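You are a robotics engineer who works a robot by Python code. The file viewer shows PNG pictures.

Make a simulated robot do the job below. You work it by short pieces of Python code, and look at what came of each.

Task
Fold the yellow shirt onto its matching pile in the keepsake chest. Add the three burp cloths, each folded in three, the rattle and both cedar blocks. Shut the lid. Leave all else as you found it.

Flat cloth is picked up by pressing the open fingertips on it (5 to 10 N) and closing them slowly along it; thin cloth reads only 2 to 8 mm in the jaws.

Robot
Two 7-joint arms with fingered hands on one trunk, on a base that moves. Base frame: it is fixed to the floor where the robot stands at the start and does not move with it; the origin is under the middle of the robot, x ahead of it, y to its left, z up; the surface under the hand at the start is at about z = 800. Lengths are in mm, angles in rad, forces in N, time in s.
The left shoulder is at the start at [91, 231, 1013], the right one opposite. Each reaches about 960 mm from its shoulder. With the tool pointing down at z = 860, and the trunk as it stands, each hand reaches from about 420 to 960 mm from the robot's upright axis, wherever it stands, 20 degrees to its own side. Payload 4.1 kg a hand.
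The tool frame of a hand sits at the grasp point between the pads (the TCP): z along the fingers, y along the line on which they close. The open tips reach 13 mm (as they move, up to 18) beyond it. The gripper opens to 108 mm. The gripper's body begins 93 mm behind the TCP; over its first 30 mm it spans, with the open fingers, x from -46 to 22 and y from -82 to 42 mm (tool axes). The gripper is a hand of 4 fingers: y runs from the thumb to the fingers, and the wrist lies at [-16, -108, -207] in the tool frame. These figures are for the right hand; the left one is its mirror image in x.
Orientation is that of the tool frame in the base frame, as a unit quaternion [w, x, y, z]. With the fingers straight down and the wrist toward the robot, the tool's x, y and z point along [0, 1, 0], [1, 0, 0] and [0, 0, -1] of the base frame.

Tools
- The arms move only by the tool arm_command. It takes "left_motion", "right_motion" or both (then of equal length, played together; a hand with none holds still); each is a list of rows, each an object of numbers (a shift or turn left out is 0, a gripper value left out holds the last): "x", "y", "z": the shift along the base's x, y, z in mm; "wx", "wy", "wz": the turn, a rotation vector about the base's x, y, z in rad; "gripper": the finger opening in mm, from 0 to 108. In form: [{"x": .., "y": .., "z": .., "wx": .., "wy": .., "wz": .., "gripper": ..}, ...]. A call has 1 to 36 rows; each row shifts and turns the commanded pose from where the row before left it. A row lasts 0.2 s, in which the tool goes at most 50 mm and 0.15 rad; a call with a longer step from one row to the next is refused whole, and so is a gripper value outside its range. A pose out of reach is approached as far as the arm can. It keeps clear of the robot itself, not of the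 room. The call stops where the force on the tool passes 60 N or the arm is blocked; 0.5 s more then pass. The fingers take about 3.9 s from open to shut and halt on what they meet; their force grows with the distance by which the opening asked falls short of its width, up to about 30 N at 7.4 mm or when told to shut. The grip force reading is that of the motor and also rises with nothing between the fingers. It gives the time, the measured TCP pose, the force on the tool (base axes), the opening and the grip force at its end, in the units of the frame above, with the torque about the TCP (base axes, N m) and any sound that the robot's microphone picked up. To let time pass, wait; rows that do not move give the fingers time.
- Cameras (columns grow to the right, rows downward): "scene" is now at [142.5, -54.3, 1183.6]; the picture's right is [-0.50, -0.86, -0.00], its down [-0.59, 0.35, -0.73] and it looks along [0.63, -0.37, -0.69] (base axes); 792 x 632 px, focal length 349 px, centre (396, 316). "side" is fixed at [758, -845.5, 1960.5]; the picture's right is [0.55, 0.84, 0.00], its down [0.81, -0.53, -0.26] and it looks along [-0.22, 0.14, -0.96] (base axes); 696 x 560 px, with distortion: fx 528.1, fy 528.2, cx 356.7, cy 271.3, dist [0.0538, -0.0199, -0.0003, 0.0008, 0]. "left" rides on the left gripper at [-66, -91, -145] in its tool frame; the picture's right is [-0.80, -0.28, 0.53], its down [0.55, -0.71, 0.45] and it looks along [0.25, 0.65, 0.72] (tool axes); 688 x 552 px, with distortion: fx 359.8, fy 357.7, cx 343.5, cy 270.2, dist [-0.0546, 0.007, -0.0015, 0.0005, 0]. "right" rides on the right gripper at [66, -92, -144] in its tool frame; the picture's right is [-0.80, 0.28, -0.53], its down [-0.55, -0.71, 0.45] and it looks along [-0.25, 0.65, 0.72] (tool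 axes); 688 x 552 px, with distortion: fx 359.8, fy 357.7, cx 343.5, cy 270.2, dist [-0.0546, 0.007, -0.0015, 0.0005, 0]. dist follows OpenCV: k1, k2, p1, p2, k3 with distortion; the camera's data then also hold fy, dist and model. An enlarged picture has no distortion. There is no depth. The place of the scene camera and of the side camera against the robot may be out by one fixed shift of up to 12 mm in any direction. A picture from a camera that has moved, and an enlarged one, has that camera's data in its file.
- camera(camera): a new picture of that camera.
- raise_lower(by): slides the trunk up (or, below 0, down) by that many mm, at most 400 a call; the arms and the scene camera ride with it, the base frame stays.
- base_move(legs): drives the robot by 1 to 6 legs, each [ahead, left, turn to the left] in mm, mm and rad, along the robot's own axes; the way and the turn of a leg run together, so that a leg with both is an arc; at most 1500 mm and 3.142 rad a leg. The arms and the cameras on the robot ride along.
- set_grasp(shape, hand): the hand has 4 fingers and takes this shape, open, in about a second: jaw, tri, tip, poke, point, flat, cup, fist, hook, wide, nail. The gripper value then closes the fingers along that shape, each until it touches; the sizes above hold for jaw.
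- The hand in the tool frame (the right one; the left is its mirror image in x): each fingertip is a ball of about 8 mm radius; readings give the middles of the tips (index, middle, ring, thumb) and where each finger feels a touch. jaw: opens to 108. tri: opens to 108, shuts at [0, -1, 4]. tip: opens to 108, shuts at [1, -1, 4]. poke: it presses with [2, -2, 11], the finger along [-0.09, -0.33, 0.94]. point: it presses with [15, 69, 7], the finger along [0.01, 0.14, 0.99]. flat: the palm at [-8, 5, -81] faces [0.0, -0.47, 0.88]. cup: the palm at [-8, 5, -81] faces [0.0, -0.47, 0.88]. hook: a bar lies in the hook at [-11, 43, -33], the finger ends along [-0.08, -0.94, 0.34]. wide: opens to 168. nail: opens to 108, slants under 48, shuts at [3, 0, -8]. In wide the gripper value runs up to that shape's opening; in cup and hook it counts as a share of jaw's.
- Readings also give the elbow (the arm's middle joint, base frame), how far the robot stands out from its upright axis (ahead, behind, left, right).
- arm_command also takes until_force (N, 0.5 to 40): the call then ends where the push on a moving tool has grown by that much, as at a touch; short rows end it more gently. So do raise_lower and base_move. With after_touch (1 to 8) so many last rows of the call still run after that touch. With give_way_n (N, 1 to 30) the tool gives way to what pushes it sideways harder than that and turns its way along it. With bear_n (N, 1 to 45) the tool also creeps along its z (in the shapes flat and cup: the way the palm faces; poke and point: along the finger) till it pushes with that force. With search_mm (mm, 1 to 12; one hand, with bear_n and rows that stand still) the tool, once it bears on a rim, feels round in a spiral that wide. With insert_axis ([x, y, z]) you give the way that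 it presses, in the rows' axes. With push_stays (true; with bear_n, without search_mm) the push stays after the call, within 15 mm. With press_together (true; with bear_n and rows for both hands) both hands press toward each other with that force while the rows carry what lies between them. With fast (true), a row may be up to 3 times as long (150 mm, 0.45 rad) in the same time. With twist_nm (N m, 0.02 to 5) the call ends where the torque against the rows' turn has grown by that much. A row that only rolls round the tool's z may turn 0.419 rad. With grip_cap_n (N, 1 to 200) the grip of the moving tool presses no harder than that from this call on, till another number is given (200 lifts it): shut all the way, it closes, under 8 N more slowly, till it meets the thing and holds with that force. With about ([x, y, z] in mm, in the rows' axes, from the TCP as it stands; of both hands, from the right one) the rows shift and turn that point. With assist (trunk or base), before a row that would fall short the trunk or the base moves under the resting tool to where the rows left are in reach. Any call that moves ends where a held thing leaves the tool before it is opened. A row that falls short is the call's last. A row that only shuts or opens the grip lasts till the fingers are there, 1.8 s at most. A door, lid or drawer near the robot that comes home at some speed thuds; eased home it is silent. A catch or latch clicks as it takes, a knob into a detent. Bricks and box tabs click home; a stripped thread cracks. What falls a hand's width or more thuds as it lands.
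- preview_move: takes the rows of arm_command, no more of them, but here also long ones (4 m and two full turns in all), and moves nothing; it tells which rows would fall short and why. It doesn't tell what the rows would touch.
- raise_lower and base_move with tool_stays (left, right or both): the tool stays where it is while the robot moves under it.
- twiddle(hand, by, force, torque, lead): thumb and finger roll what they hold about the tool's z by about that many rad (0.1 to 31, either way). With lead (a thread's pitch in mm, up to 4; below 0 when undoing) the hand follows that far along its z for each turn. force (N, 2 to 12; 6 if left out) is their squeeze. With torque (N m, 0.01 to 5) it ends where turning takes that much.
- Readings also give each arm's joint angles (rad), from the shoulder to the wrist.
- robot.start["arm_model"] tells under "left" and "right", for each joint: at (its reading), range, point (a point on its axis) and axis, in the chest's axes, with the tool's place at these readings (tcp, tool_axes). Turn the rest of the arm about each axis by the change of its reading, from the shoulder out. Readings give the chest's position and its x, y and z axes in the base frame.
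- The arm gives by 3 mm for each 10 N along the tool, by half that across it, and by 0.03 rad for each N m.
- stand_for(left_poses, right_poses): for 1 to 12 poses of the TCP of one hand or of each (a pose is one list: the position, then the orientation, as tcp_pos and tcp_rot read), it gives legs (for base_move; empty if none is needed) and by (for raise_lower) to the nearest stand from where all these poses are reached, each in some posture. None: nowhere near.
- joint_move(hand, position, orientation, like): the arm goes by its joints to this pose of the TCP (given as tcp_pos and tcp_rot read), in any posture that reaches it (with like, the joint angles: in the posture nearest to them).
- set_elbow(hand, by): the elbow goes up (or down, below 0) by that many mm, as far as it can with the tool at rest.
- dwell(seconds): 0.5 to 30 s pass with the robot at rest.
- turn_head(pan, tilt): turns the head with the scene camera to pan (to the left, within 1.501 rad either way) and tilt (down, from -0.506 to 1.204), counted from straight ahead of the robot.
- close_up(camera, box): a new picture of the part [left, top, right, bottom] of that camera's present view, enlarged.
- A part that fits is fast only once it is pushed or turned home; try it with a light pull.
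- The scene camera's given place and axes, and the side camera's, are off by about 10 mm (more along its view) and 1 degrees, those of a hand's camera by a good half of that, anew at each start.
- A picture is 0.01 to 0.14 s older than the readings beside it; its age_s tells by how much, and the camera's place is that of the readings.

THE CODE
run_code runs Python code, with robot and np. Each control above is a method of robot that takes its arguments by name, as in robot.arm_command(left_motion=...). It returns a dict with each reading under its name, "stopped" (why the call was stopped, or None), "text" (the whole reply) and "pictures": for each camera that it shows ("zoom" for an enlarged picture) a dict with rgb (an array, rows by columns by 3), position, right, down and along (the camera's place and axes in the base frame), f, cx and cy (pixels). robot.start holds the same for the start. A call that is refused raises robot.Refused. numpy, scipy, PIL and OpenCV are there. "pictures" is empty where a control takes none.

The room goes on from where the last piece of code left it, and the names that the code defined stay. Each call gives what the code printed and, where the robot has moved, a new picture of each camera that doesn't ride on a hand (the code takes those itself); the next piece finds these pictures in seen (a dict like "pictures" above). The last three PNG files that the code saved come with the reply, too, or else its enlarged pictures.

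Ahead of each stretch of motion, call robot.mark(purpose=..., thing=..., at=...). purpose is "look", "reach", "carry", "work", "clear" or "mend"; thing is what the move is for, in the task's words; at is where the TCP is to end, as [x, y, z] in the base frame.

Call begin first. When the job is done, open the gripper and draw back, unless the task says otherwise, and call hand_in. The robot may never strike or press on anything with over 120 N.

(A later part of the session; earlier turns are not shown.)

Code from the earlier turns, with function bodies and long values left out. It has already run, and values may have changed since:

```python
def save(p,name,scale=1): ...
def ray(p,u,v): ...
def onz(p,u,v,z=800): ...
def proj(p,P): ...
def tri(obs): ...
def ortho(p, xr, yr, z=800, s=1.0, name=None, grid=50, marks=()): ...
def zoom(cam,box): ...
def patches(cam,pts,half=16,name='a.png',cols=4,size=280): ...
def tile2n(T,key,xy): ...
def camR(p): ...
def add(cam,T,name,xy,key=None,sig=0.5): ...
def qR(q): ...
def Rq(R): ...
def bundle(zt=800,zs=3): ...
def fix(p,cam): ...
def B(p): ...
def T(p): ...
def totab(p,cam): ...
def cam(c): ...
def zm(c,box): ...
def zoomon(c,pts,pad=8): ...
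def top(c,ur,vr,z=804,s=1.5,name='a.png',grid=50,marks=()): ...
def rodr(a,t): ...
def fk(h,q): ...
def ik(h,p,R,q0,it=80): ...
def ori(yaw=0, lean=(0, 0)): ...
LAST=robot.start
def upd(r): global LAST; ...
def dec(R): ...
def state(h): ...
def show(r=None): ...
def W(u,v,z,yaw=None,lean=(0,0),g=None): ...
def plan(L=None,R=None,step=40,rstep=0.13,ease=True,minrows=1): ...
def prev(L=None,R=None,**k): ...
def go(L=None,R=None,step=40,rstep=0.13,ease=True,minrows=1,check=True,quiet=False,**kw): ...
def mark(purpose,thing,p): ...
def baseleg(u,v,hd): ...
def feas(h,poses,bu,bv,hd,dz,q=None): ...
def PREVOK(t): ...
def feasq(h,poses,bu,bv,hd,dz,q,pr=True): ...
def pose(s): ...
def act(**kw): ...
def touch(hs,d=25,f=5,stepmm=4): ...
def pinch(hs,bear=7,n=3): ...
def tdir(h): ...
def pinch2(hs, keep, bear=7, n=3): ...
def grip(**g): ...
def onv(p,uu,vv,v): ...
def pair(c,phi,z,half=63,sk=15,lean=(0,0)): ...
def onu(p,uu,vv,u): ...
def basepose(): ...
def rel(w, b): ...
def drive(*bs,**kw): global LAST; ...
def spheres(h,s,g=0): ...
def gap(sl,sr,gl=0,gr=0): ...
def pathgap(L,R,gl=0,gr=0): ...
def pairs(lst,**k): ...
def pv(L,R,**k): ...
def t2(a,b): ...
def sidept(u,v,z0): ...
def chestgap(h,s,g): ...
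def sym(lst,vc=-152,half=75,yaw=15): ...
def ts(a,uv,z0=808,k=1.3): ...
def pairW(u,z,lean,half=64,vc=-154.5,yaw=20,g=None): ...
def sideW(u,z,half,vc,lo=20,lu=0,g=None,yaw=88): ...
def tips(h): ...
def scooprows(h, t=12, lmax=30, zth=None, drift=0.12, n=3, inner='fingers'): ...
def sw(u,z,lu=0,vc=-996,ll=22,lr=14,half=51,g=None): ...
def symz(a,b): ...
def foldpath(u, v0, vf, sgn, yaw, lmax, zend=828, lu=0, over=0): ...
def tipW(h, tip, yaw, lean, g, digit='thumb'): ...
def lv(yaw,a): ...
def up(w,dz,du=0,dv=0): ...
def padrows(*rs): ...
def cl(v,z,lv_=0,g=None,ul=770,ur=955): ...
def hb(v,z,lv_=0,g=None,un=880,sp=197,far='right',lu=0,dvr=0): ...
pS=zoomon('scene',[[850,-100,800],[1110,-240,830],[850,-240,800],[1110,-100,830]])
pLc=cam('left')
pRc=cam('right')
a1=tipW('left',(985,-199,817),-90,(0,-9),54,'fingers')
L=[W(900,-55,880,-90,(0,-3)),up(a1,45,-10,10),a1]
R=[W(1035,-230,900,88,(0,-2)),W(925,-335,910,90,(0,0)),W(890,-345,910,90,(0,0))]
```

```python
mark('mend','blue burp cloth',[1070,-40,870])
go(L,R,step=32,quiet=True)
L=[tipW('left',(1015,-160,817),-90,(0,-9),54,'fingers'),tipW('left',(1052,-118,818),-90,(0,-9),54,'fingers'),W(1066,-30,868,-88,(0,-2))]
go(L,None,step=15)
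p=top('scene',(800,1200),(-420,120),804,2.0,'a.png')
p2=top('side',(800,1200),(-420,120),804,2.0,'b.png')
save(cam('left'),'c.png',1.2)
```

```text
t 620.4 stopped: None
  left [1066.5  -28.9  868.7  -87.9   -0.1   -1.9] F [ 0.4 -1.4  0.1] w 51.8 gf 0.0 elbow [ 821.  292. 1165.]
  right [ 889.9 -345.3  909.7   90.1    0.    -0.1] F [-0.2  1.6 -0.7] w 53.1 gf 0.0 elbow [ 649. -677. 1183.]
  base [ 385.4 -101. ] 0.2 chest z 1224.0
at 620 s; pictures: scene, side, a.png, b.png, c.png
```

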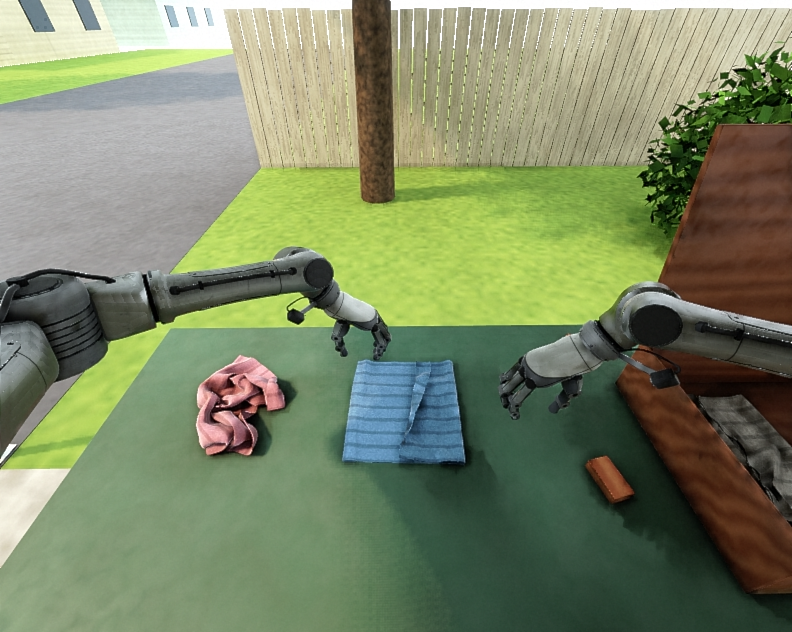

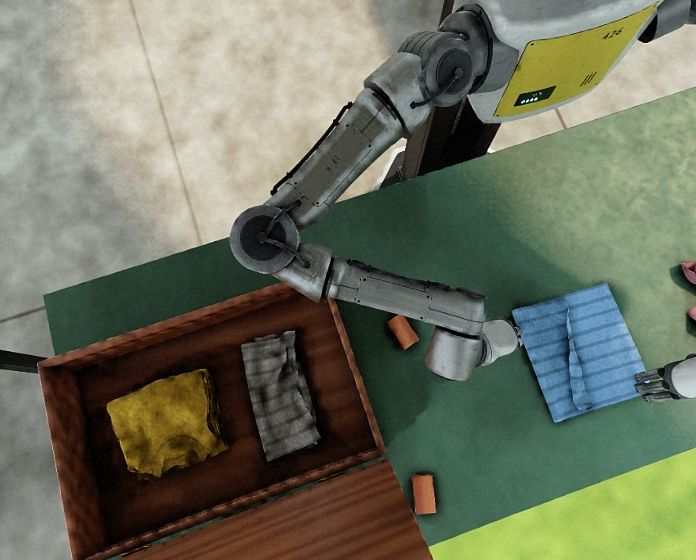

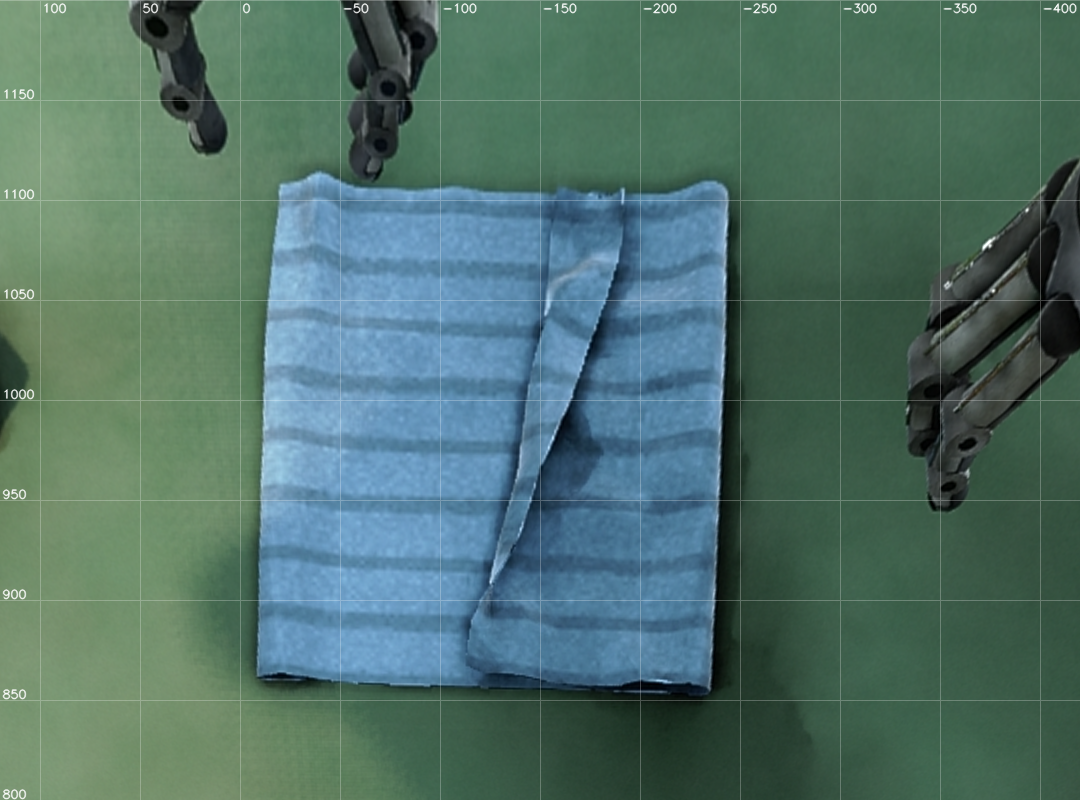

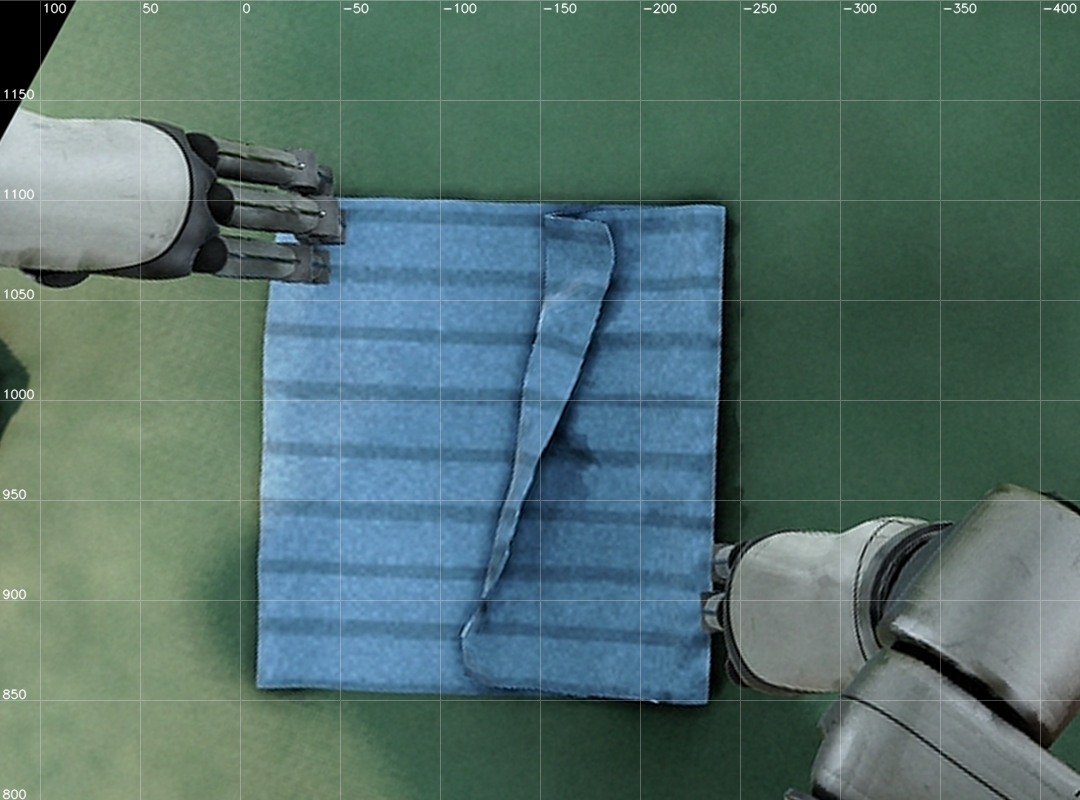

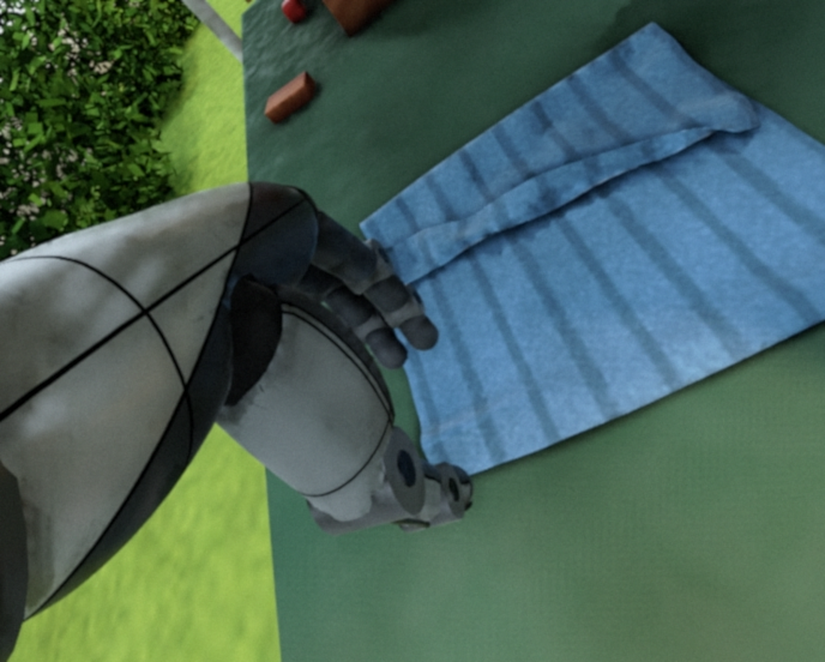

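```python
mark('mend','blue burp cloth',[1066,-30,862])
a1=tipW('left',(1066,-205,816.5),-90,(0,-9),54,'fingers')
L=[up(a1,42,0,25),up(a1,18,0,0),a1,tipW('left',(1068,-165,815.5),-90,(0,-9),54,'fingers'),tipW('left',(1070,-112,816),-90,(0,-9),54,'fingers'),W(1068,-32,862,-88,(0,-2))]
go(L[:3],None,step=28,quiet=True)
go(L[3:],None,step=14)
p=top('scene',(800,1200),(-420,120),804,2.0,'a.png')
p2=top('side',(800,1200),(-420,120),804,2.0,'b.png')
save(cam('left'),'c.png',1.2)
```

```text
t 625.1 stopped: None
  left [1068.3  -32.   862.7  -88.2   -0.4   -1.9] F [-0.1 -1.2  0.2] w 51.8 gf 0.0 elbow [ 823.  287. 1163.]
  right [ 889.8 -345.2  909.8   90.1    0.    -0.1] F [-1.6  0.2 -0.6] w 53.1 gf 0.1 elbow [ 649. -677. 1183.]
  base [ 385.5 -101.1] 0.2 chest z 1224.3
at 625 s; pictures: scene, side, a.png, b.png, c.png
```

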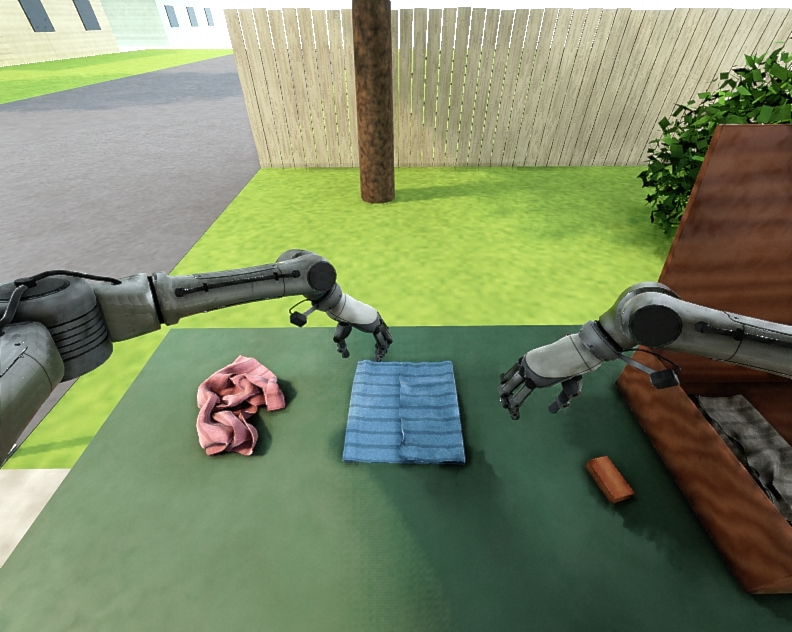

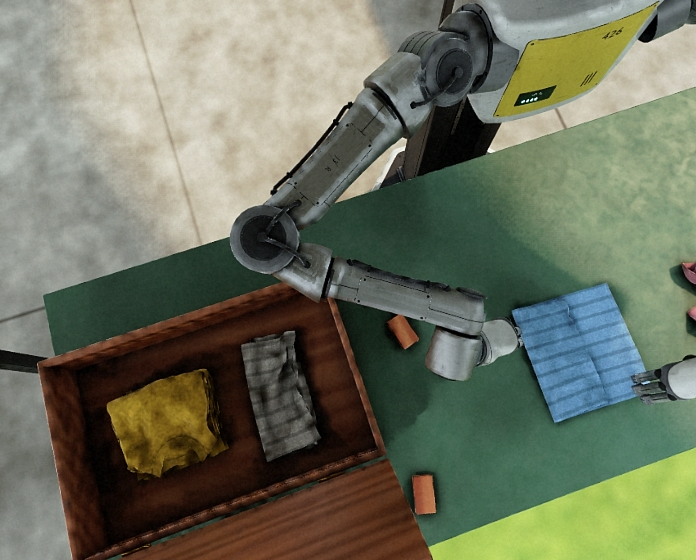

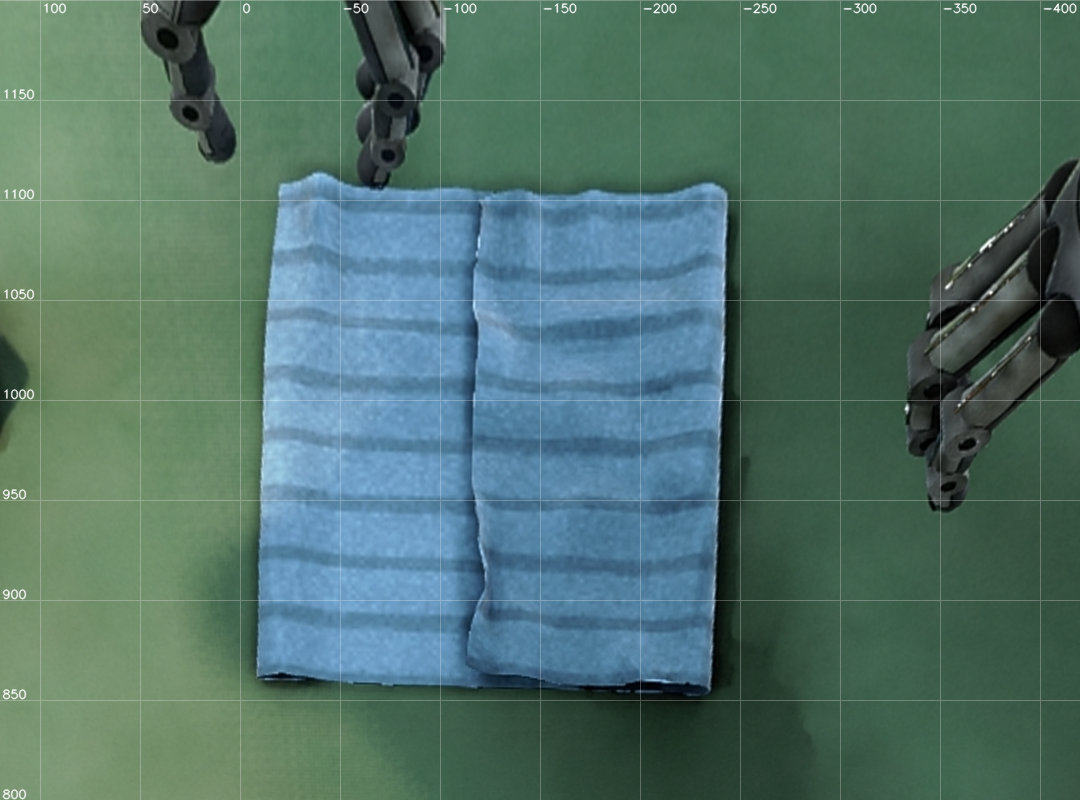

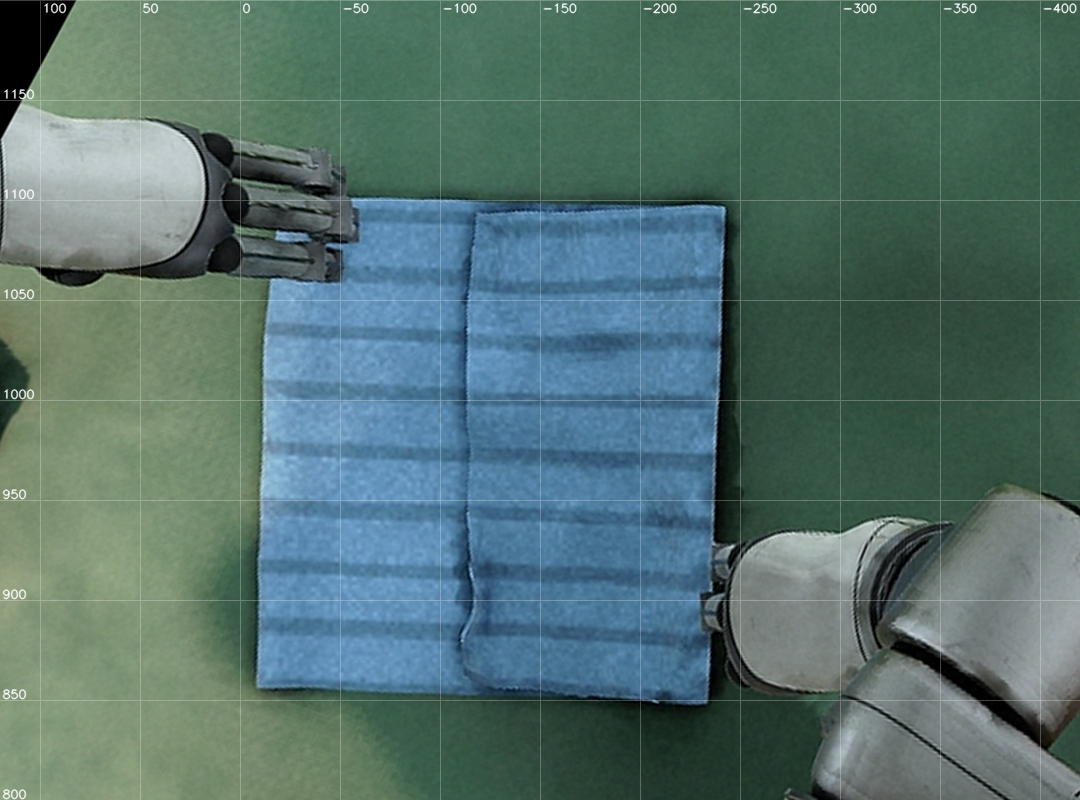

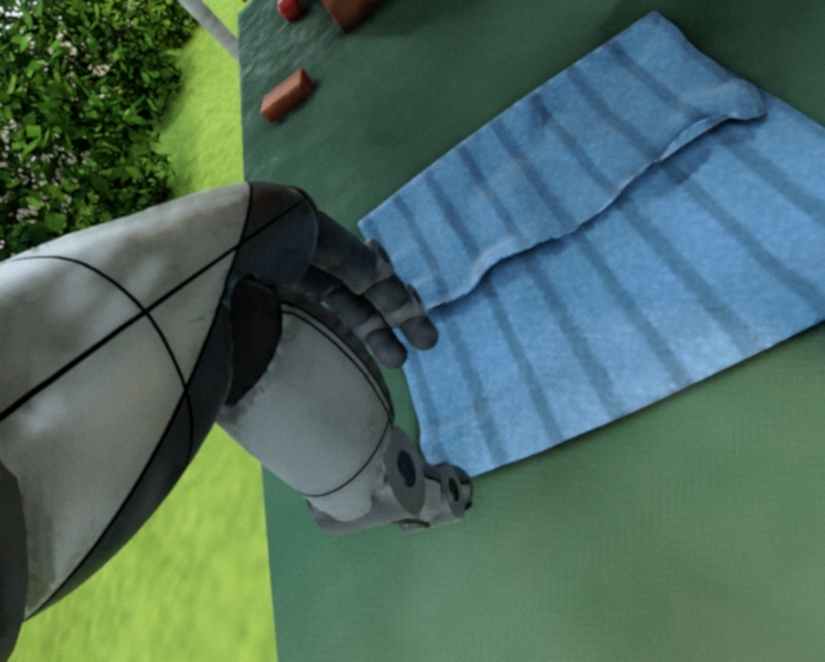

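```python
wl=tipW('left',(1078,-6,822),-88,lv(-88,-1.0),40,'thumb');wr=tipW('right',(880,1,822),90,lv(90,1.0),40,'fingers')
L=[up(wl,32),up(wl,22),wl];R=[up(wr,60,0,-130),up(wr,26,0,-10),wr]
print(wl['s'].round(1),wr['s'].round(1),pv(L,R),pathgap(L,R,50,50))
mark('reach','blue burp cloth',wr['s'][:3])
go(L,R,step=36)
r=touch(['left','right'],d=20)
print(tips('left'),tips('right'))
```

```text
[1079.   -33.9  826.   -88.    -0.     1. ] [880.  -26.9 826.   90.    0.    1. ] (10, 'every row is in reach') [(145, 3, 10), (94, 20, 11), (91, 20, 11)]
t 628.4 stopped: None
  left [1078.7  -33.4  826.   -87.8    0.1    0.8] F [1.2 0.2 0. ] w 40.6 gf 0.1 elbow [ 822.  272. 1137.]
  right [880.5 -26.3 826.9  90.   -0.    1. ] F [-1.7  0.3 -0.1] w 40.8 gf 0.0 elbow [ 787. -458. 1041.]
  base [ 385.4 -101. ] 0.2 chest z 1224.5
t 630.0 stopped: stopped in row 5 (left hand): the force on the tool changed by as much as was asked; the commanded pose now lies on the row's line, as far along as the tool got
  left [1079.1  -33.8  813.8  -87.8    0.1    0.8] F [0.7 0.2 1.4] w 41.1 gf 0.1 elbow [ 821.  269. 1128.]
  right [880.7 -26.3 813.4  90.   -0.    1. ] F [-0.9 -0.4  0.2] w 41.0 gf 0.1 elbow [ 782. -456. 1034.]
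  base [ 385.5 -101.1] 0.2 chest z 1224.4
[[1072.6  -61.7  810.2]
 [1090.2  -60.5  810.8]
 [1107.2  -62.1  812.8]
 [1079.6   -5.2  810.3]] [[871.3   2.  807.5]
 [890.8   0.9 809.5]
 [908.6   1.1 813. ]
 [882.1 -54.  811.5]]
at 630 s; pictures: scene, side
```

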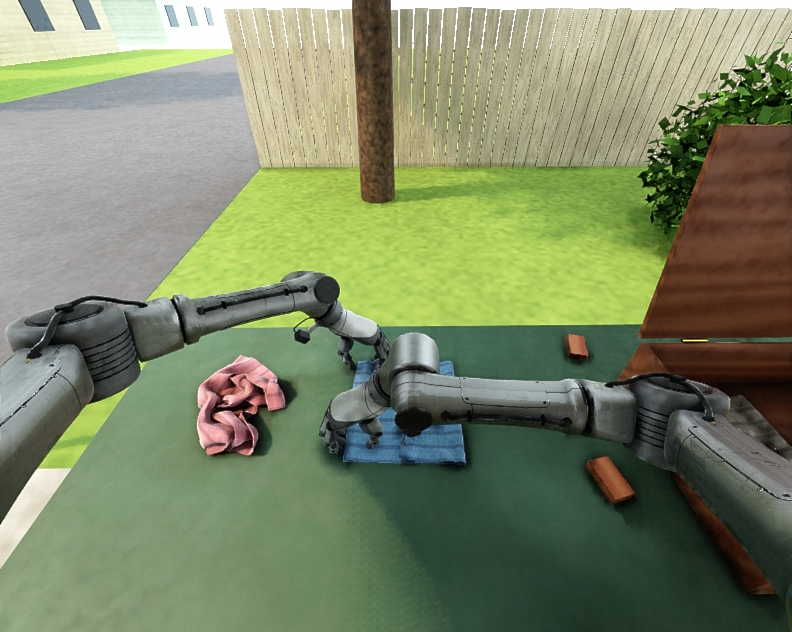

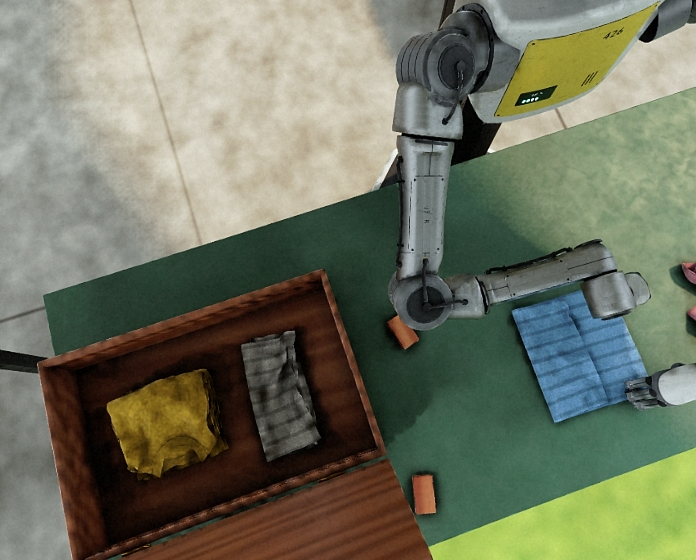

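```python
mark('work','blue burp cloth',[880,-40,850])
r=pinch2(['left','right'],{'left':0.5,'right':-0.5},bear=8)
sl,sr=state('left'),state('right');print(sl.round(1),sr.round(1))
go([W(1077,sl[1]-6,850,-88,(0,-2))],[W(882,sr[1]-6,850,90,(0,-2))],step=12)
save(cam('left'),'a.png',1.3);save(cam('right'),'b.png',1.3)
p=top('scene',(800,1200),(-420,120),804,2.0,'c.png')
print(LAST['left_fingertips'],LAST['right_fingertips'])
```

```text
t 632.9 stopped: None
  left [1078.9  -45.1  815.3  -87.8   -0.     0.8] F [-1.  -0.3  7.9] w 0.0 gf 20.0 elbow [ 824.  261. 1127.]
  right [880.7 -35.9 814.2  90.1  -0.2   0.9] F [-2.6  2.   8.7] w 0.0 gf 20.0 elbow [ 781. -465. 1036.]
  base [ 385.5 -101.1] 0.2 chest z 1224.6
left [[-8.2, 1.8, 4.9], [9.7, 3.1, 4.8], [27.4, -0.7, 1.2], [-1.6, -10.0, 4.6]] None
right [[8.5, 2.9, 4.7], [-10.5, 2.7, 4.5], [-27.7, -0.4, 0.7], [1.9, -10.5, 3.7]] None
[1078.9  -45.1  815.3  -87.8   -0.     0.8] [880.7 -35.9 814.2  90.1  -0.2   0.9]
t 634.6 stopped: None
  left [1076.9  -49.4  847.4  -88.     0.2   -1.9] F [-0.1 -1.5 -0.7] w 0.0 gf 19.8 elbow [ 829.  264. 1151.]
  right [881.9 -42.6 846.   90.1  -0.   -1.6] F [-1.2 -0.6  0.1] w 0.0 gf 19.8 elbow [ 782. -481. 1049.]
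  base [ 385.3 -101. ] 0.2 chest z 1224.5
[[-10.1, 2.7, 4.2], [9.7, 3.1, 4.8], [27.4, -0.7, 1.2], [-0.8, -8.5, 4.1]] [[1.7, 3.8, 4.8], [-9.4, 0.8, 4.6], [-27.6, 0.0, -0.5], [1.2, -11.9, 4.0]]
at 635 s; pictures: scene, side, a.png, b.png, c.png
```

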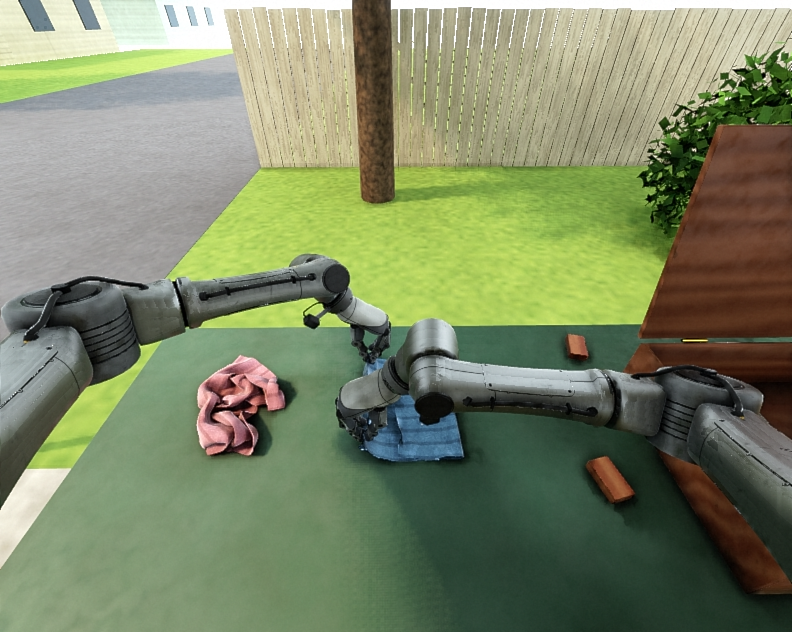

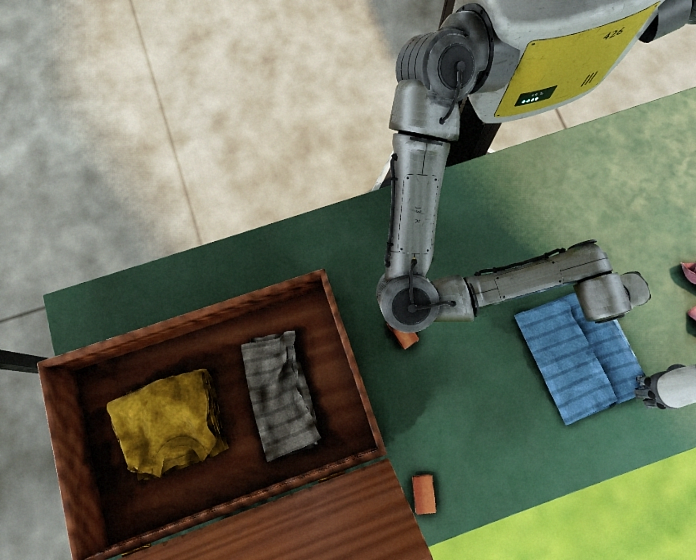

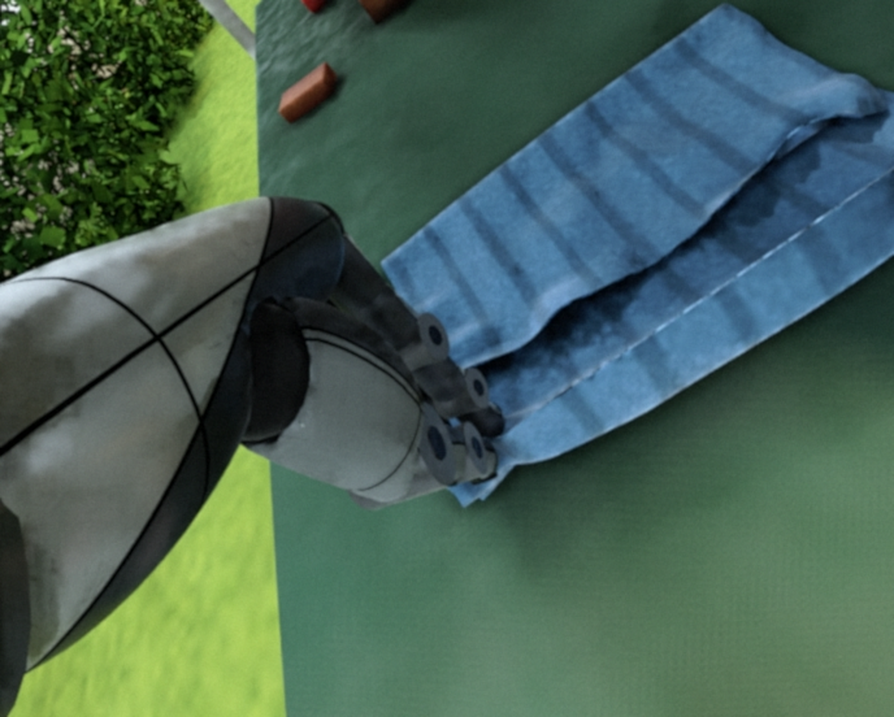

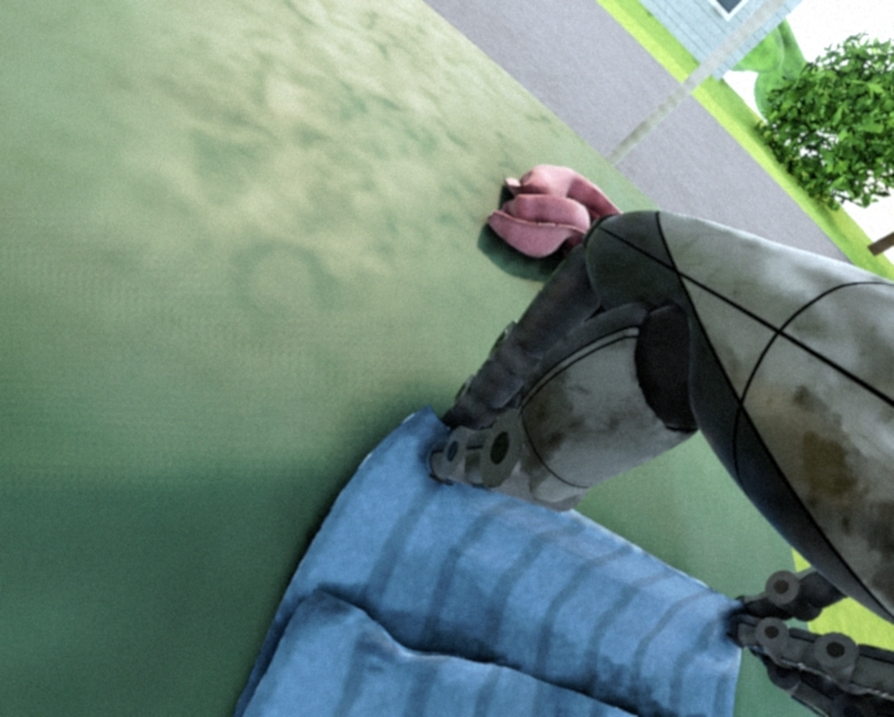

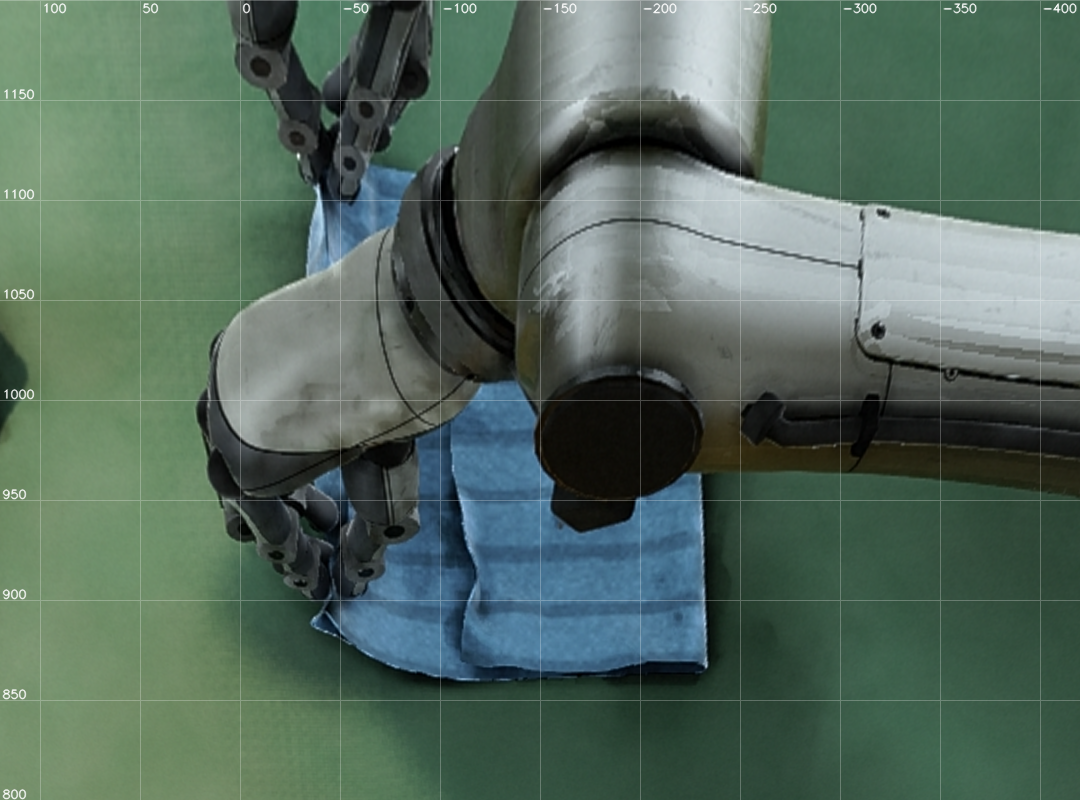

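```python
R=foldpath(884,-32,-104,-1,90,16,zend=832)[1:];L=foldpath(1079,-38,-110,-1,-88,16,zend=832)[1:]
for w,lu in zip(L,(-1,-3,-4,-5)): w['s'][4]=lu
for a,b in zip(L,R): print(a['s'].round(),b['s'].round())
print(pv(L,R,step=18),pathgap(L,R))
mark('work','blue burp cloth',R[-1]['s'][:3])
go(L,R,step=18)
save(cam('left'),'a.png',1.3)
p=top('scene',(800,1200),(-420,120),812,2.0,'b.png')
p=top('side',(800,1200),(-420,120),812,2.0,'c.png')
```

```text
[1079.  -76.  872.  -88.   -1.   -5.] [884. -70. 872.  90.   0.  -5.]
[1079. -116.  880.  -88.   -3.   -9.] [ 884. -110.  880.   90.    0.   -9.]
[1079. -158.  861.  -88.   -4.  -13.] [ 884. -152.  861.   90.    0.  -13.]
[1079. -178.  832.  -88.   -5.  -16.] [ 884. -172.  832.   90.    0.  -16.]
(10, 'every row is in reach') [(86, 20, 11), (81, 20, 11), (78, 20, 11), (75, 20, 11)]
t 638.0 stopped: None
  left [1079.2 -179.6  831.6  -88.1   -5.2  -16.1] F [ 0.6 -0.7  1.2] w 0.0 gf 20.3 elbow [ 855.  122. 1162.]
  right [ 883.4 -171.5  832.3   89.7   -0.   -16.2] F [-1.4  0.8 -0.2] w 0.0 gf 20.5 elbow [ 694. -606. 1064.]
  base [ 385.4 -101.1] 0.2 chest z 1224.9
at 638 s; pictures: scene, side, a.png, b.png, c.png
```

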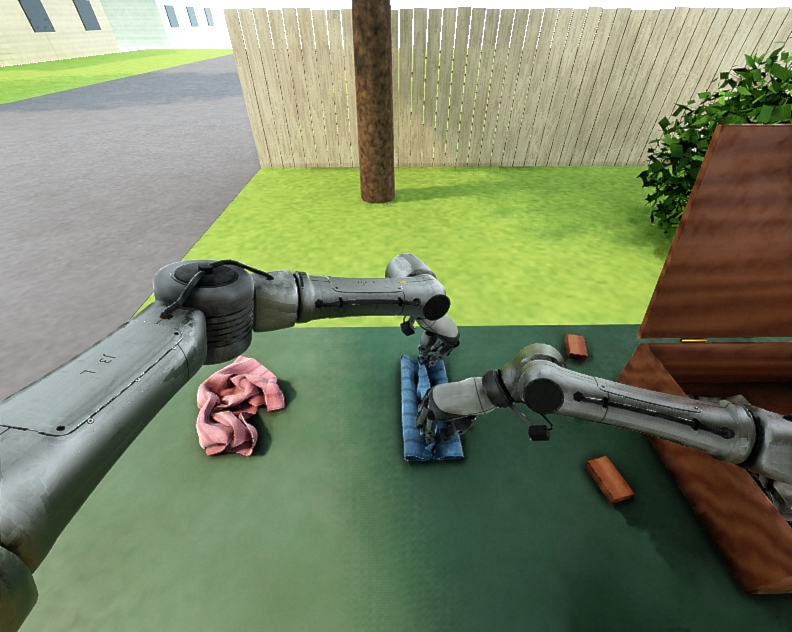

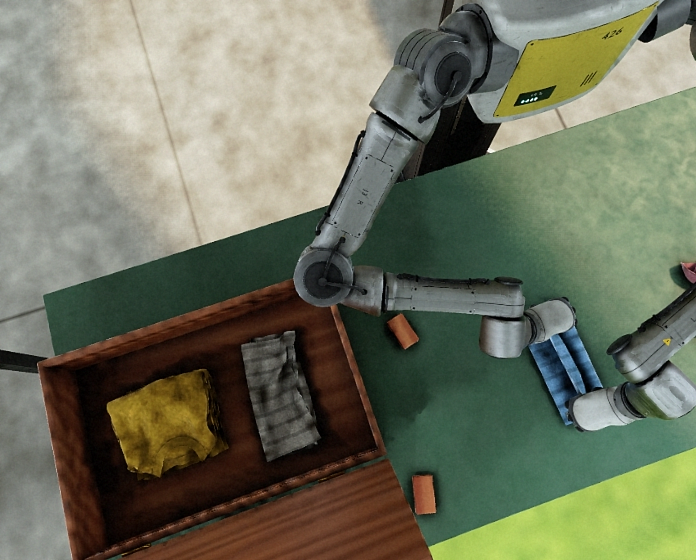

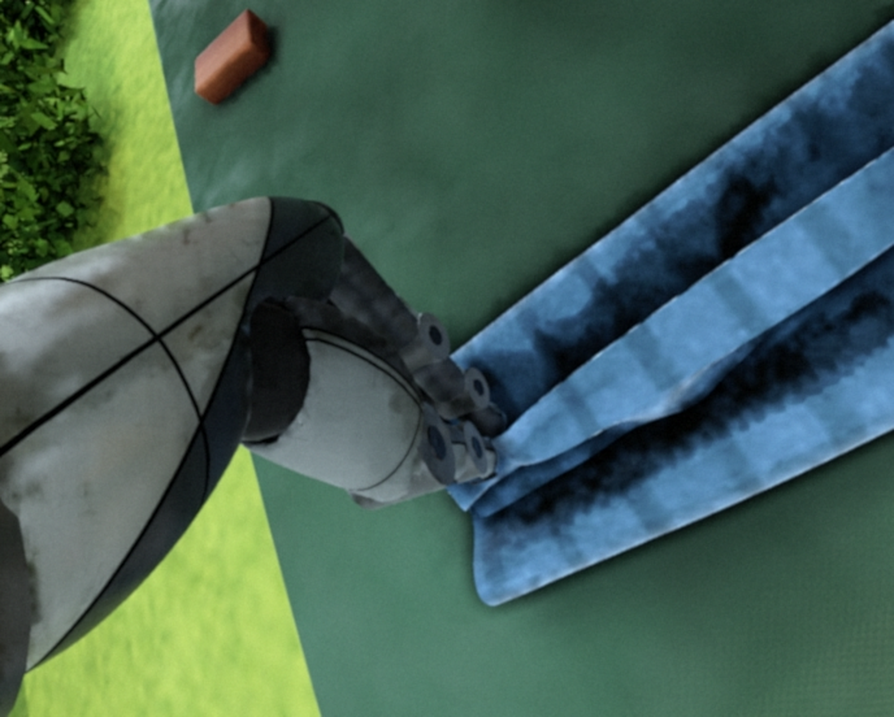

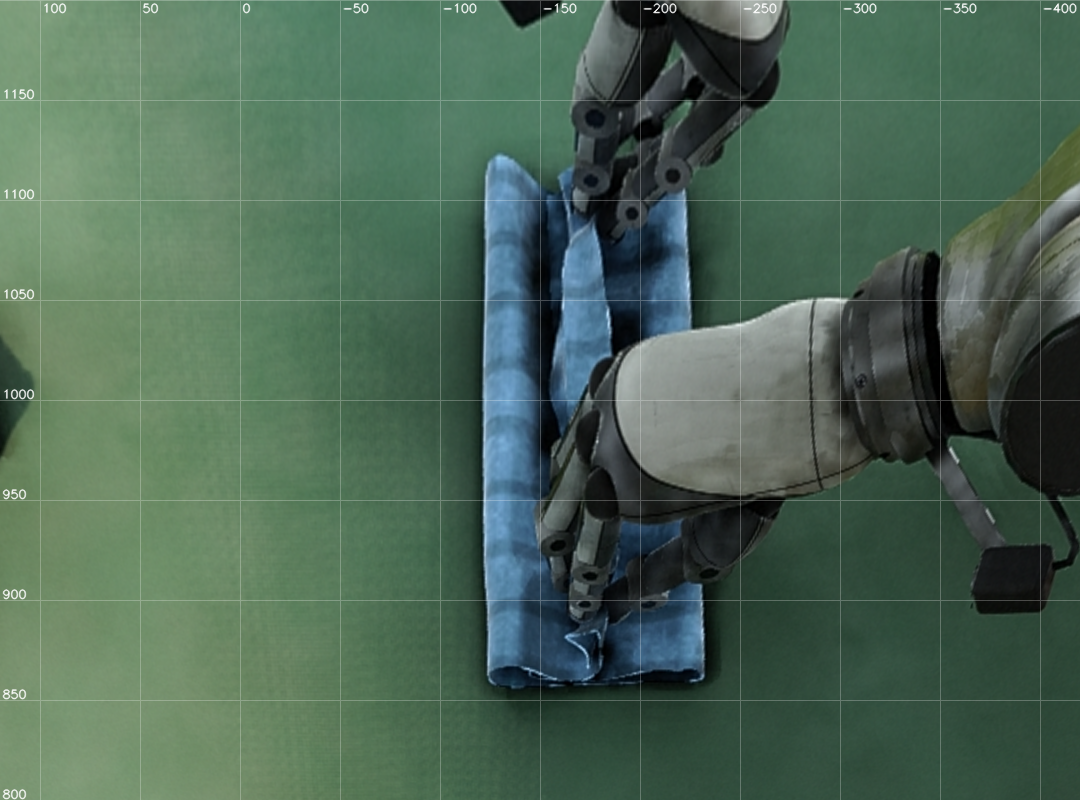

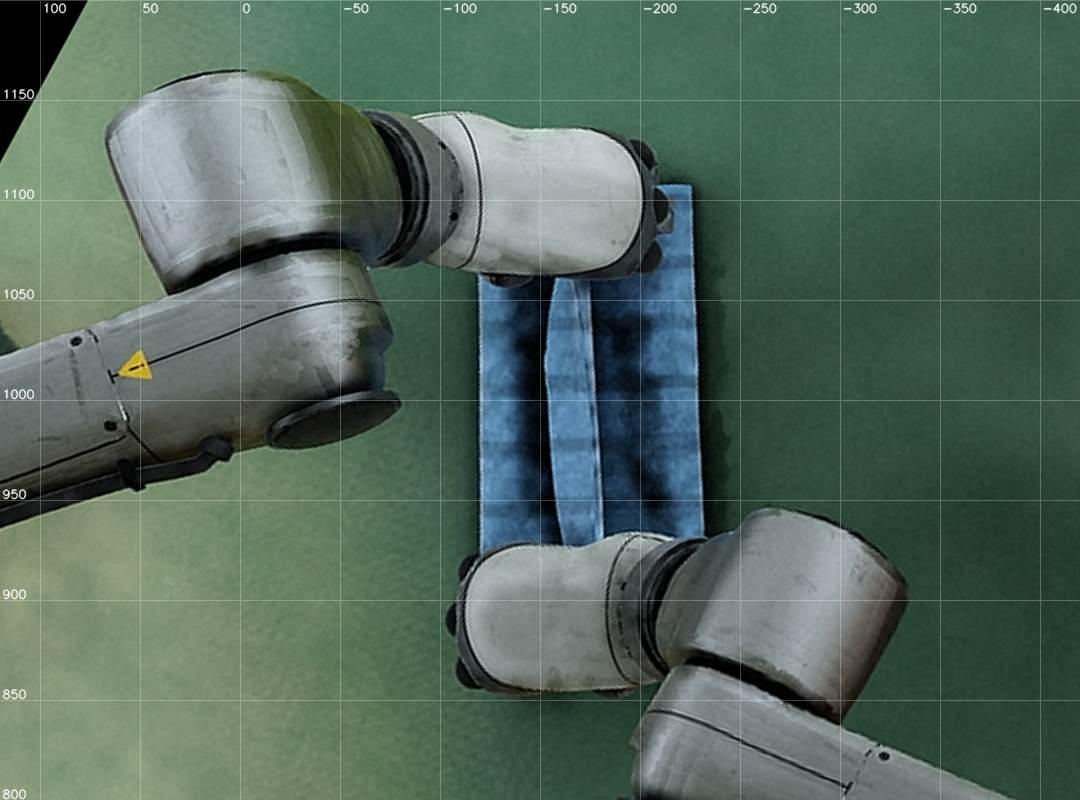

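```python
R=[W(884,-152,854,90,(0,-12)),W(884,-116,866,90,(0,-8)),W(884,-133,851,90,(0,-10)),W(884,-146,832,90,(0,-12))]
L=[W(1079,-153,854,-88,(-4,-12)),W(1079,-110,866,-88,(-3,-8)),W(1079,-127,851,-88,(-3,-10)),W(1079,-140,832,-88,(-3,-12))]
mark('mend','blue burp cloth',R[-1]['s'][:3])
go(L,R,step=14)
save(cam('left'),'a.png',1.3)
p=top('scene',(800,1200),(-420,120),812,2.0,'b.png')
pS=zoomon('scene',[[850,-80,800],[920,-240,850],[850,-240,800],[920,-80,850]]);save(pS,'c.png',1.2)
```

```text
t 641.3 stopped: None
  left [1079.3 -139.4  832.7  -88.    -3.1  -11.5] F [ 1.9 -0.9  0.1] w 0.0 gf 20.0 elbow [ 853.  170. 1158.]
  right [ 884.  -146.1  831.7   90.1    0.1  -11.7] F [-1.1  1.3  1.1] w 0.0 gf 20.2 elbow [ 716. -582. 1059.]
  base [ 385.4 -101. ] 0.2 chest z 1224.1
at 641 s; pictures: scene, side, a.png, b.png, c.png
```

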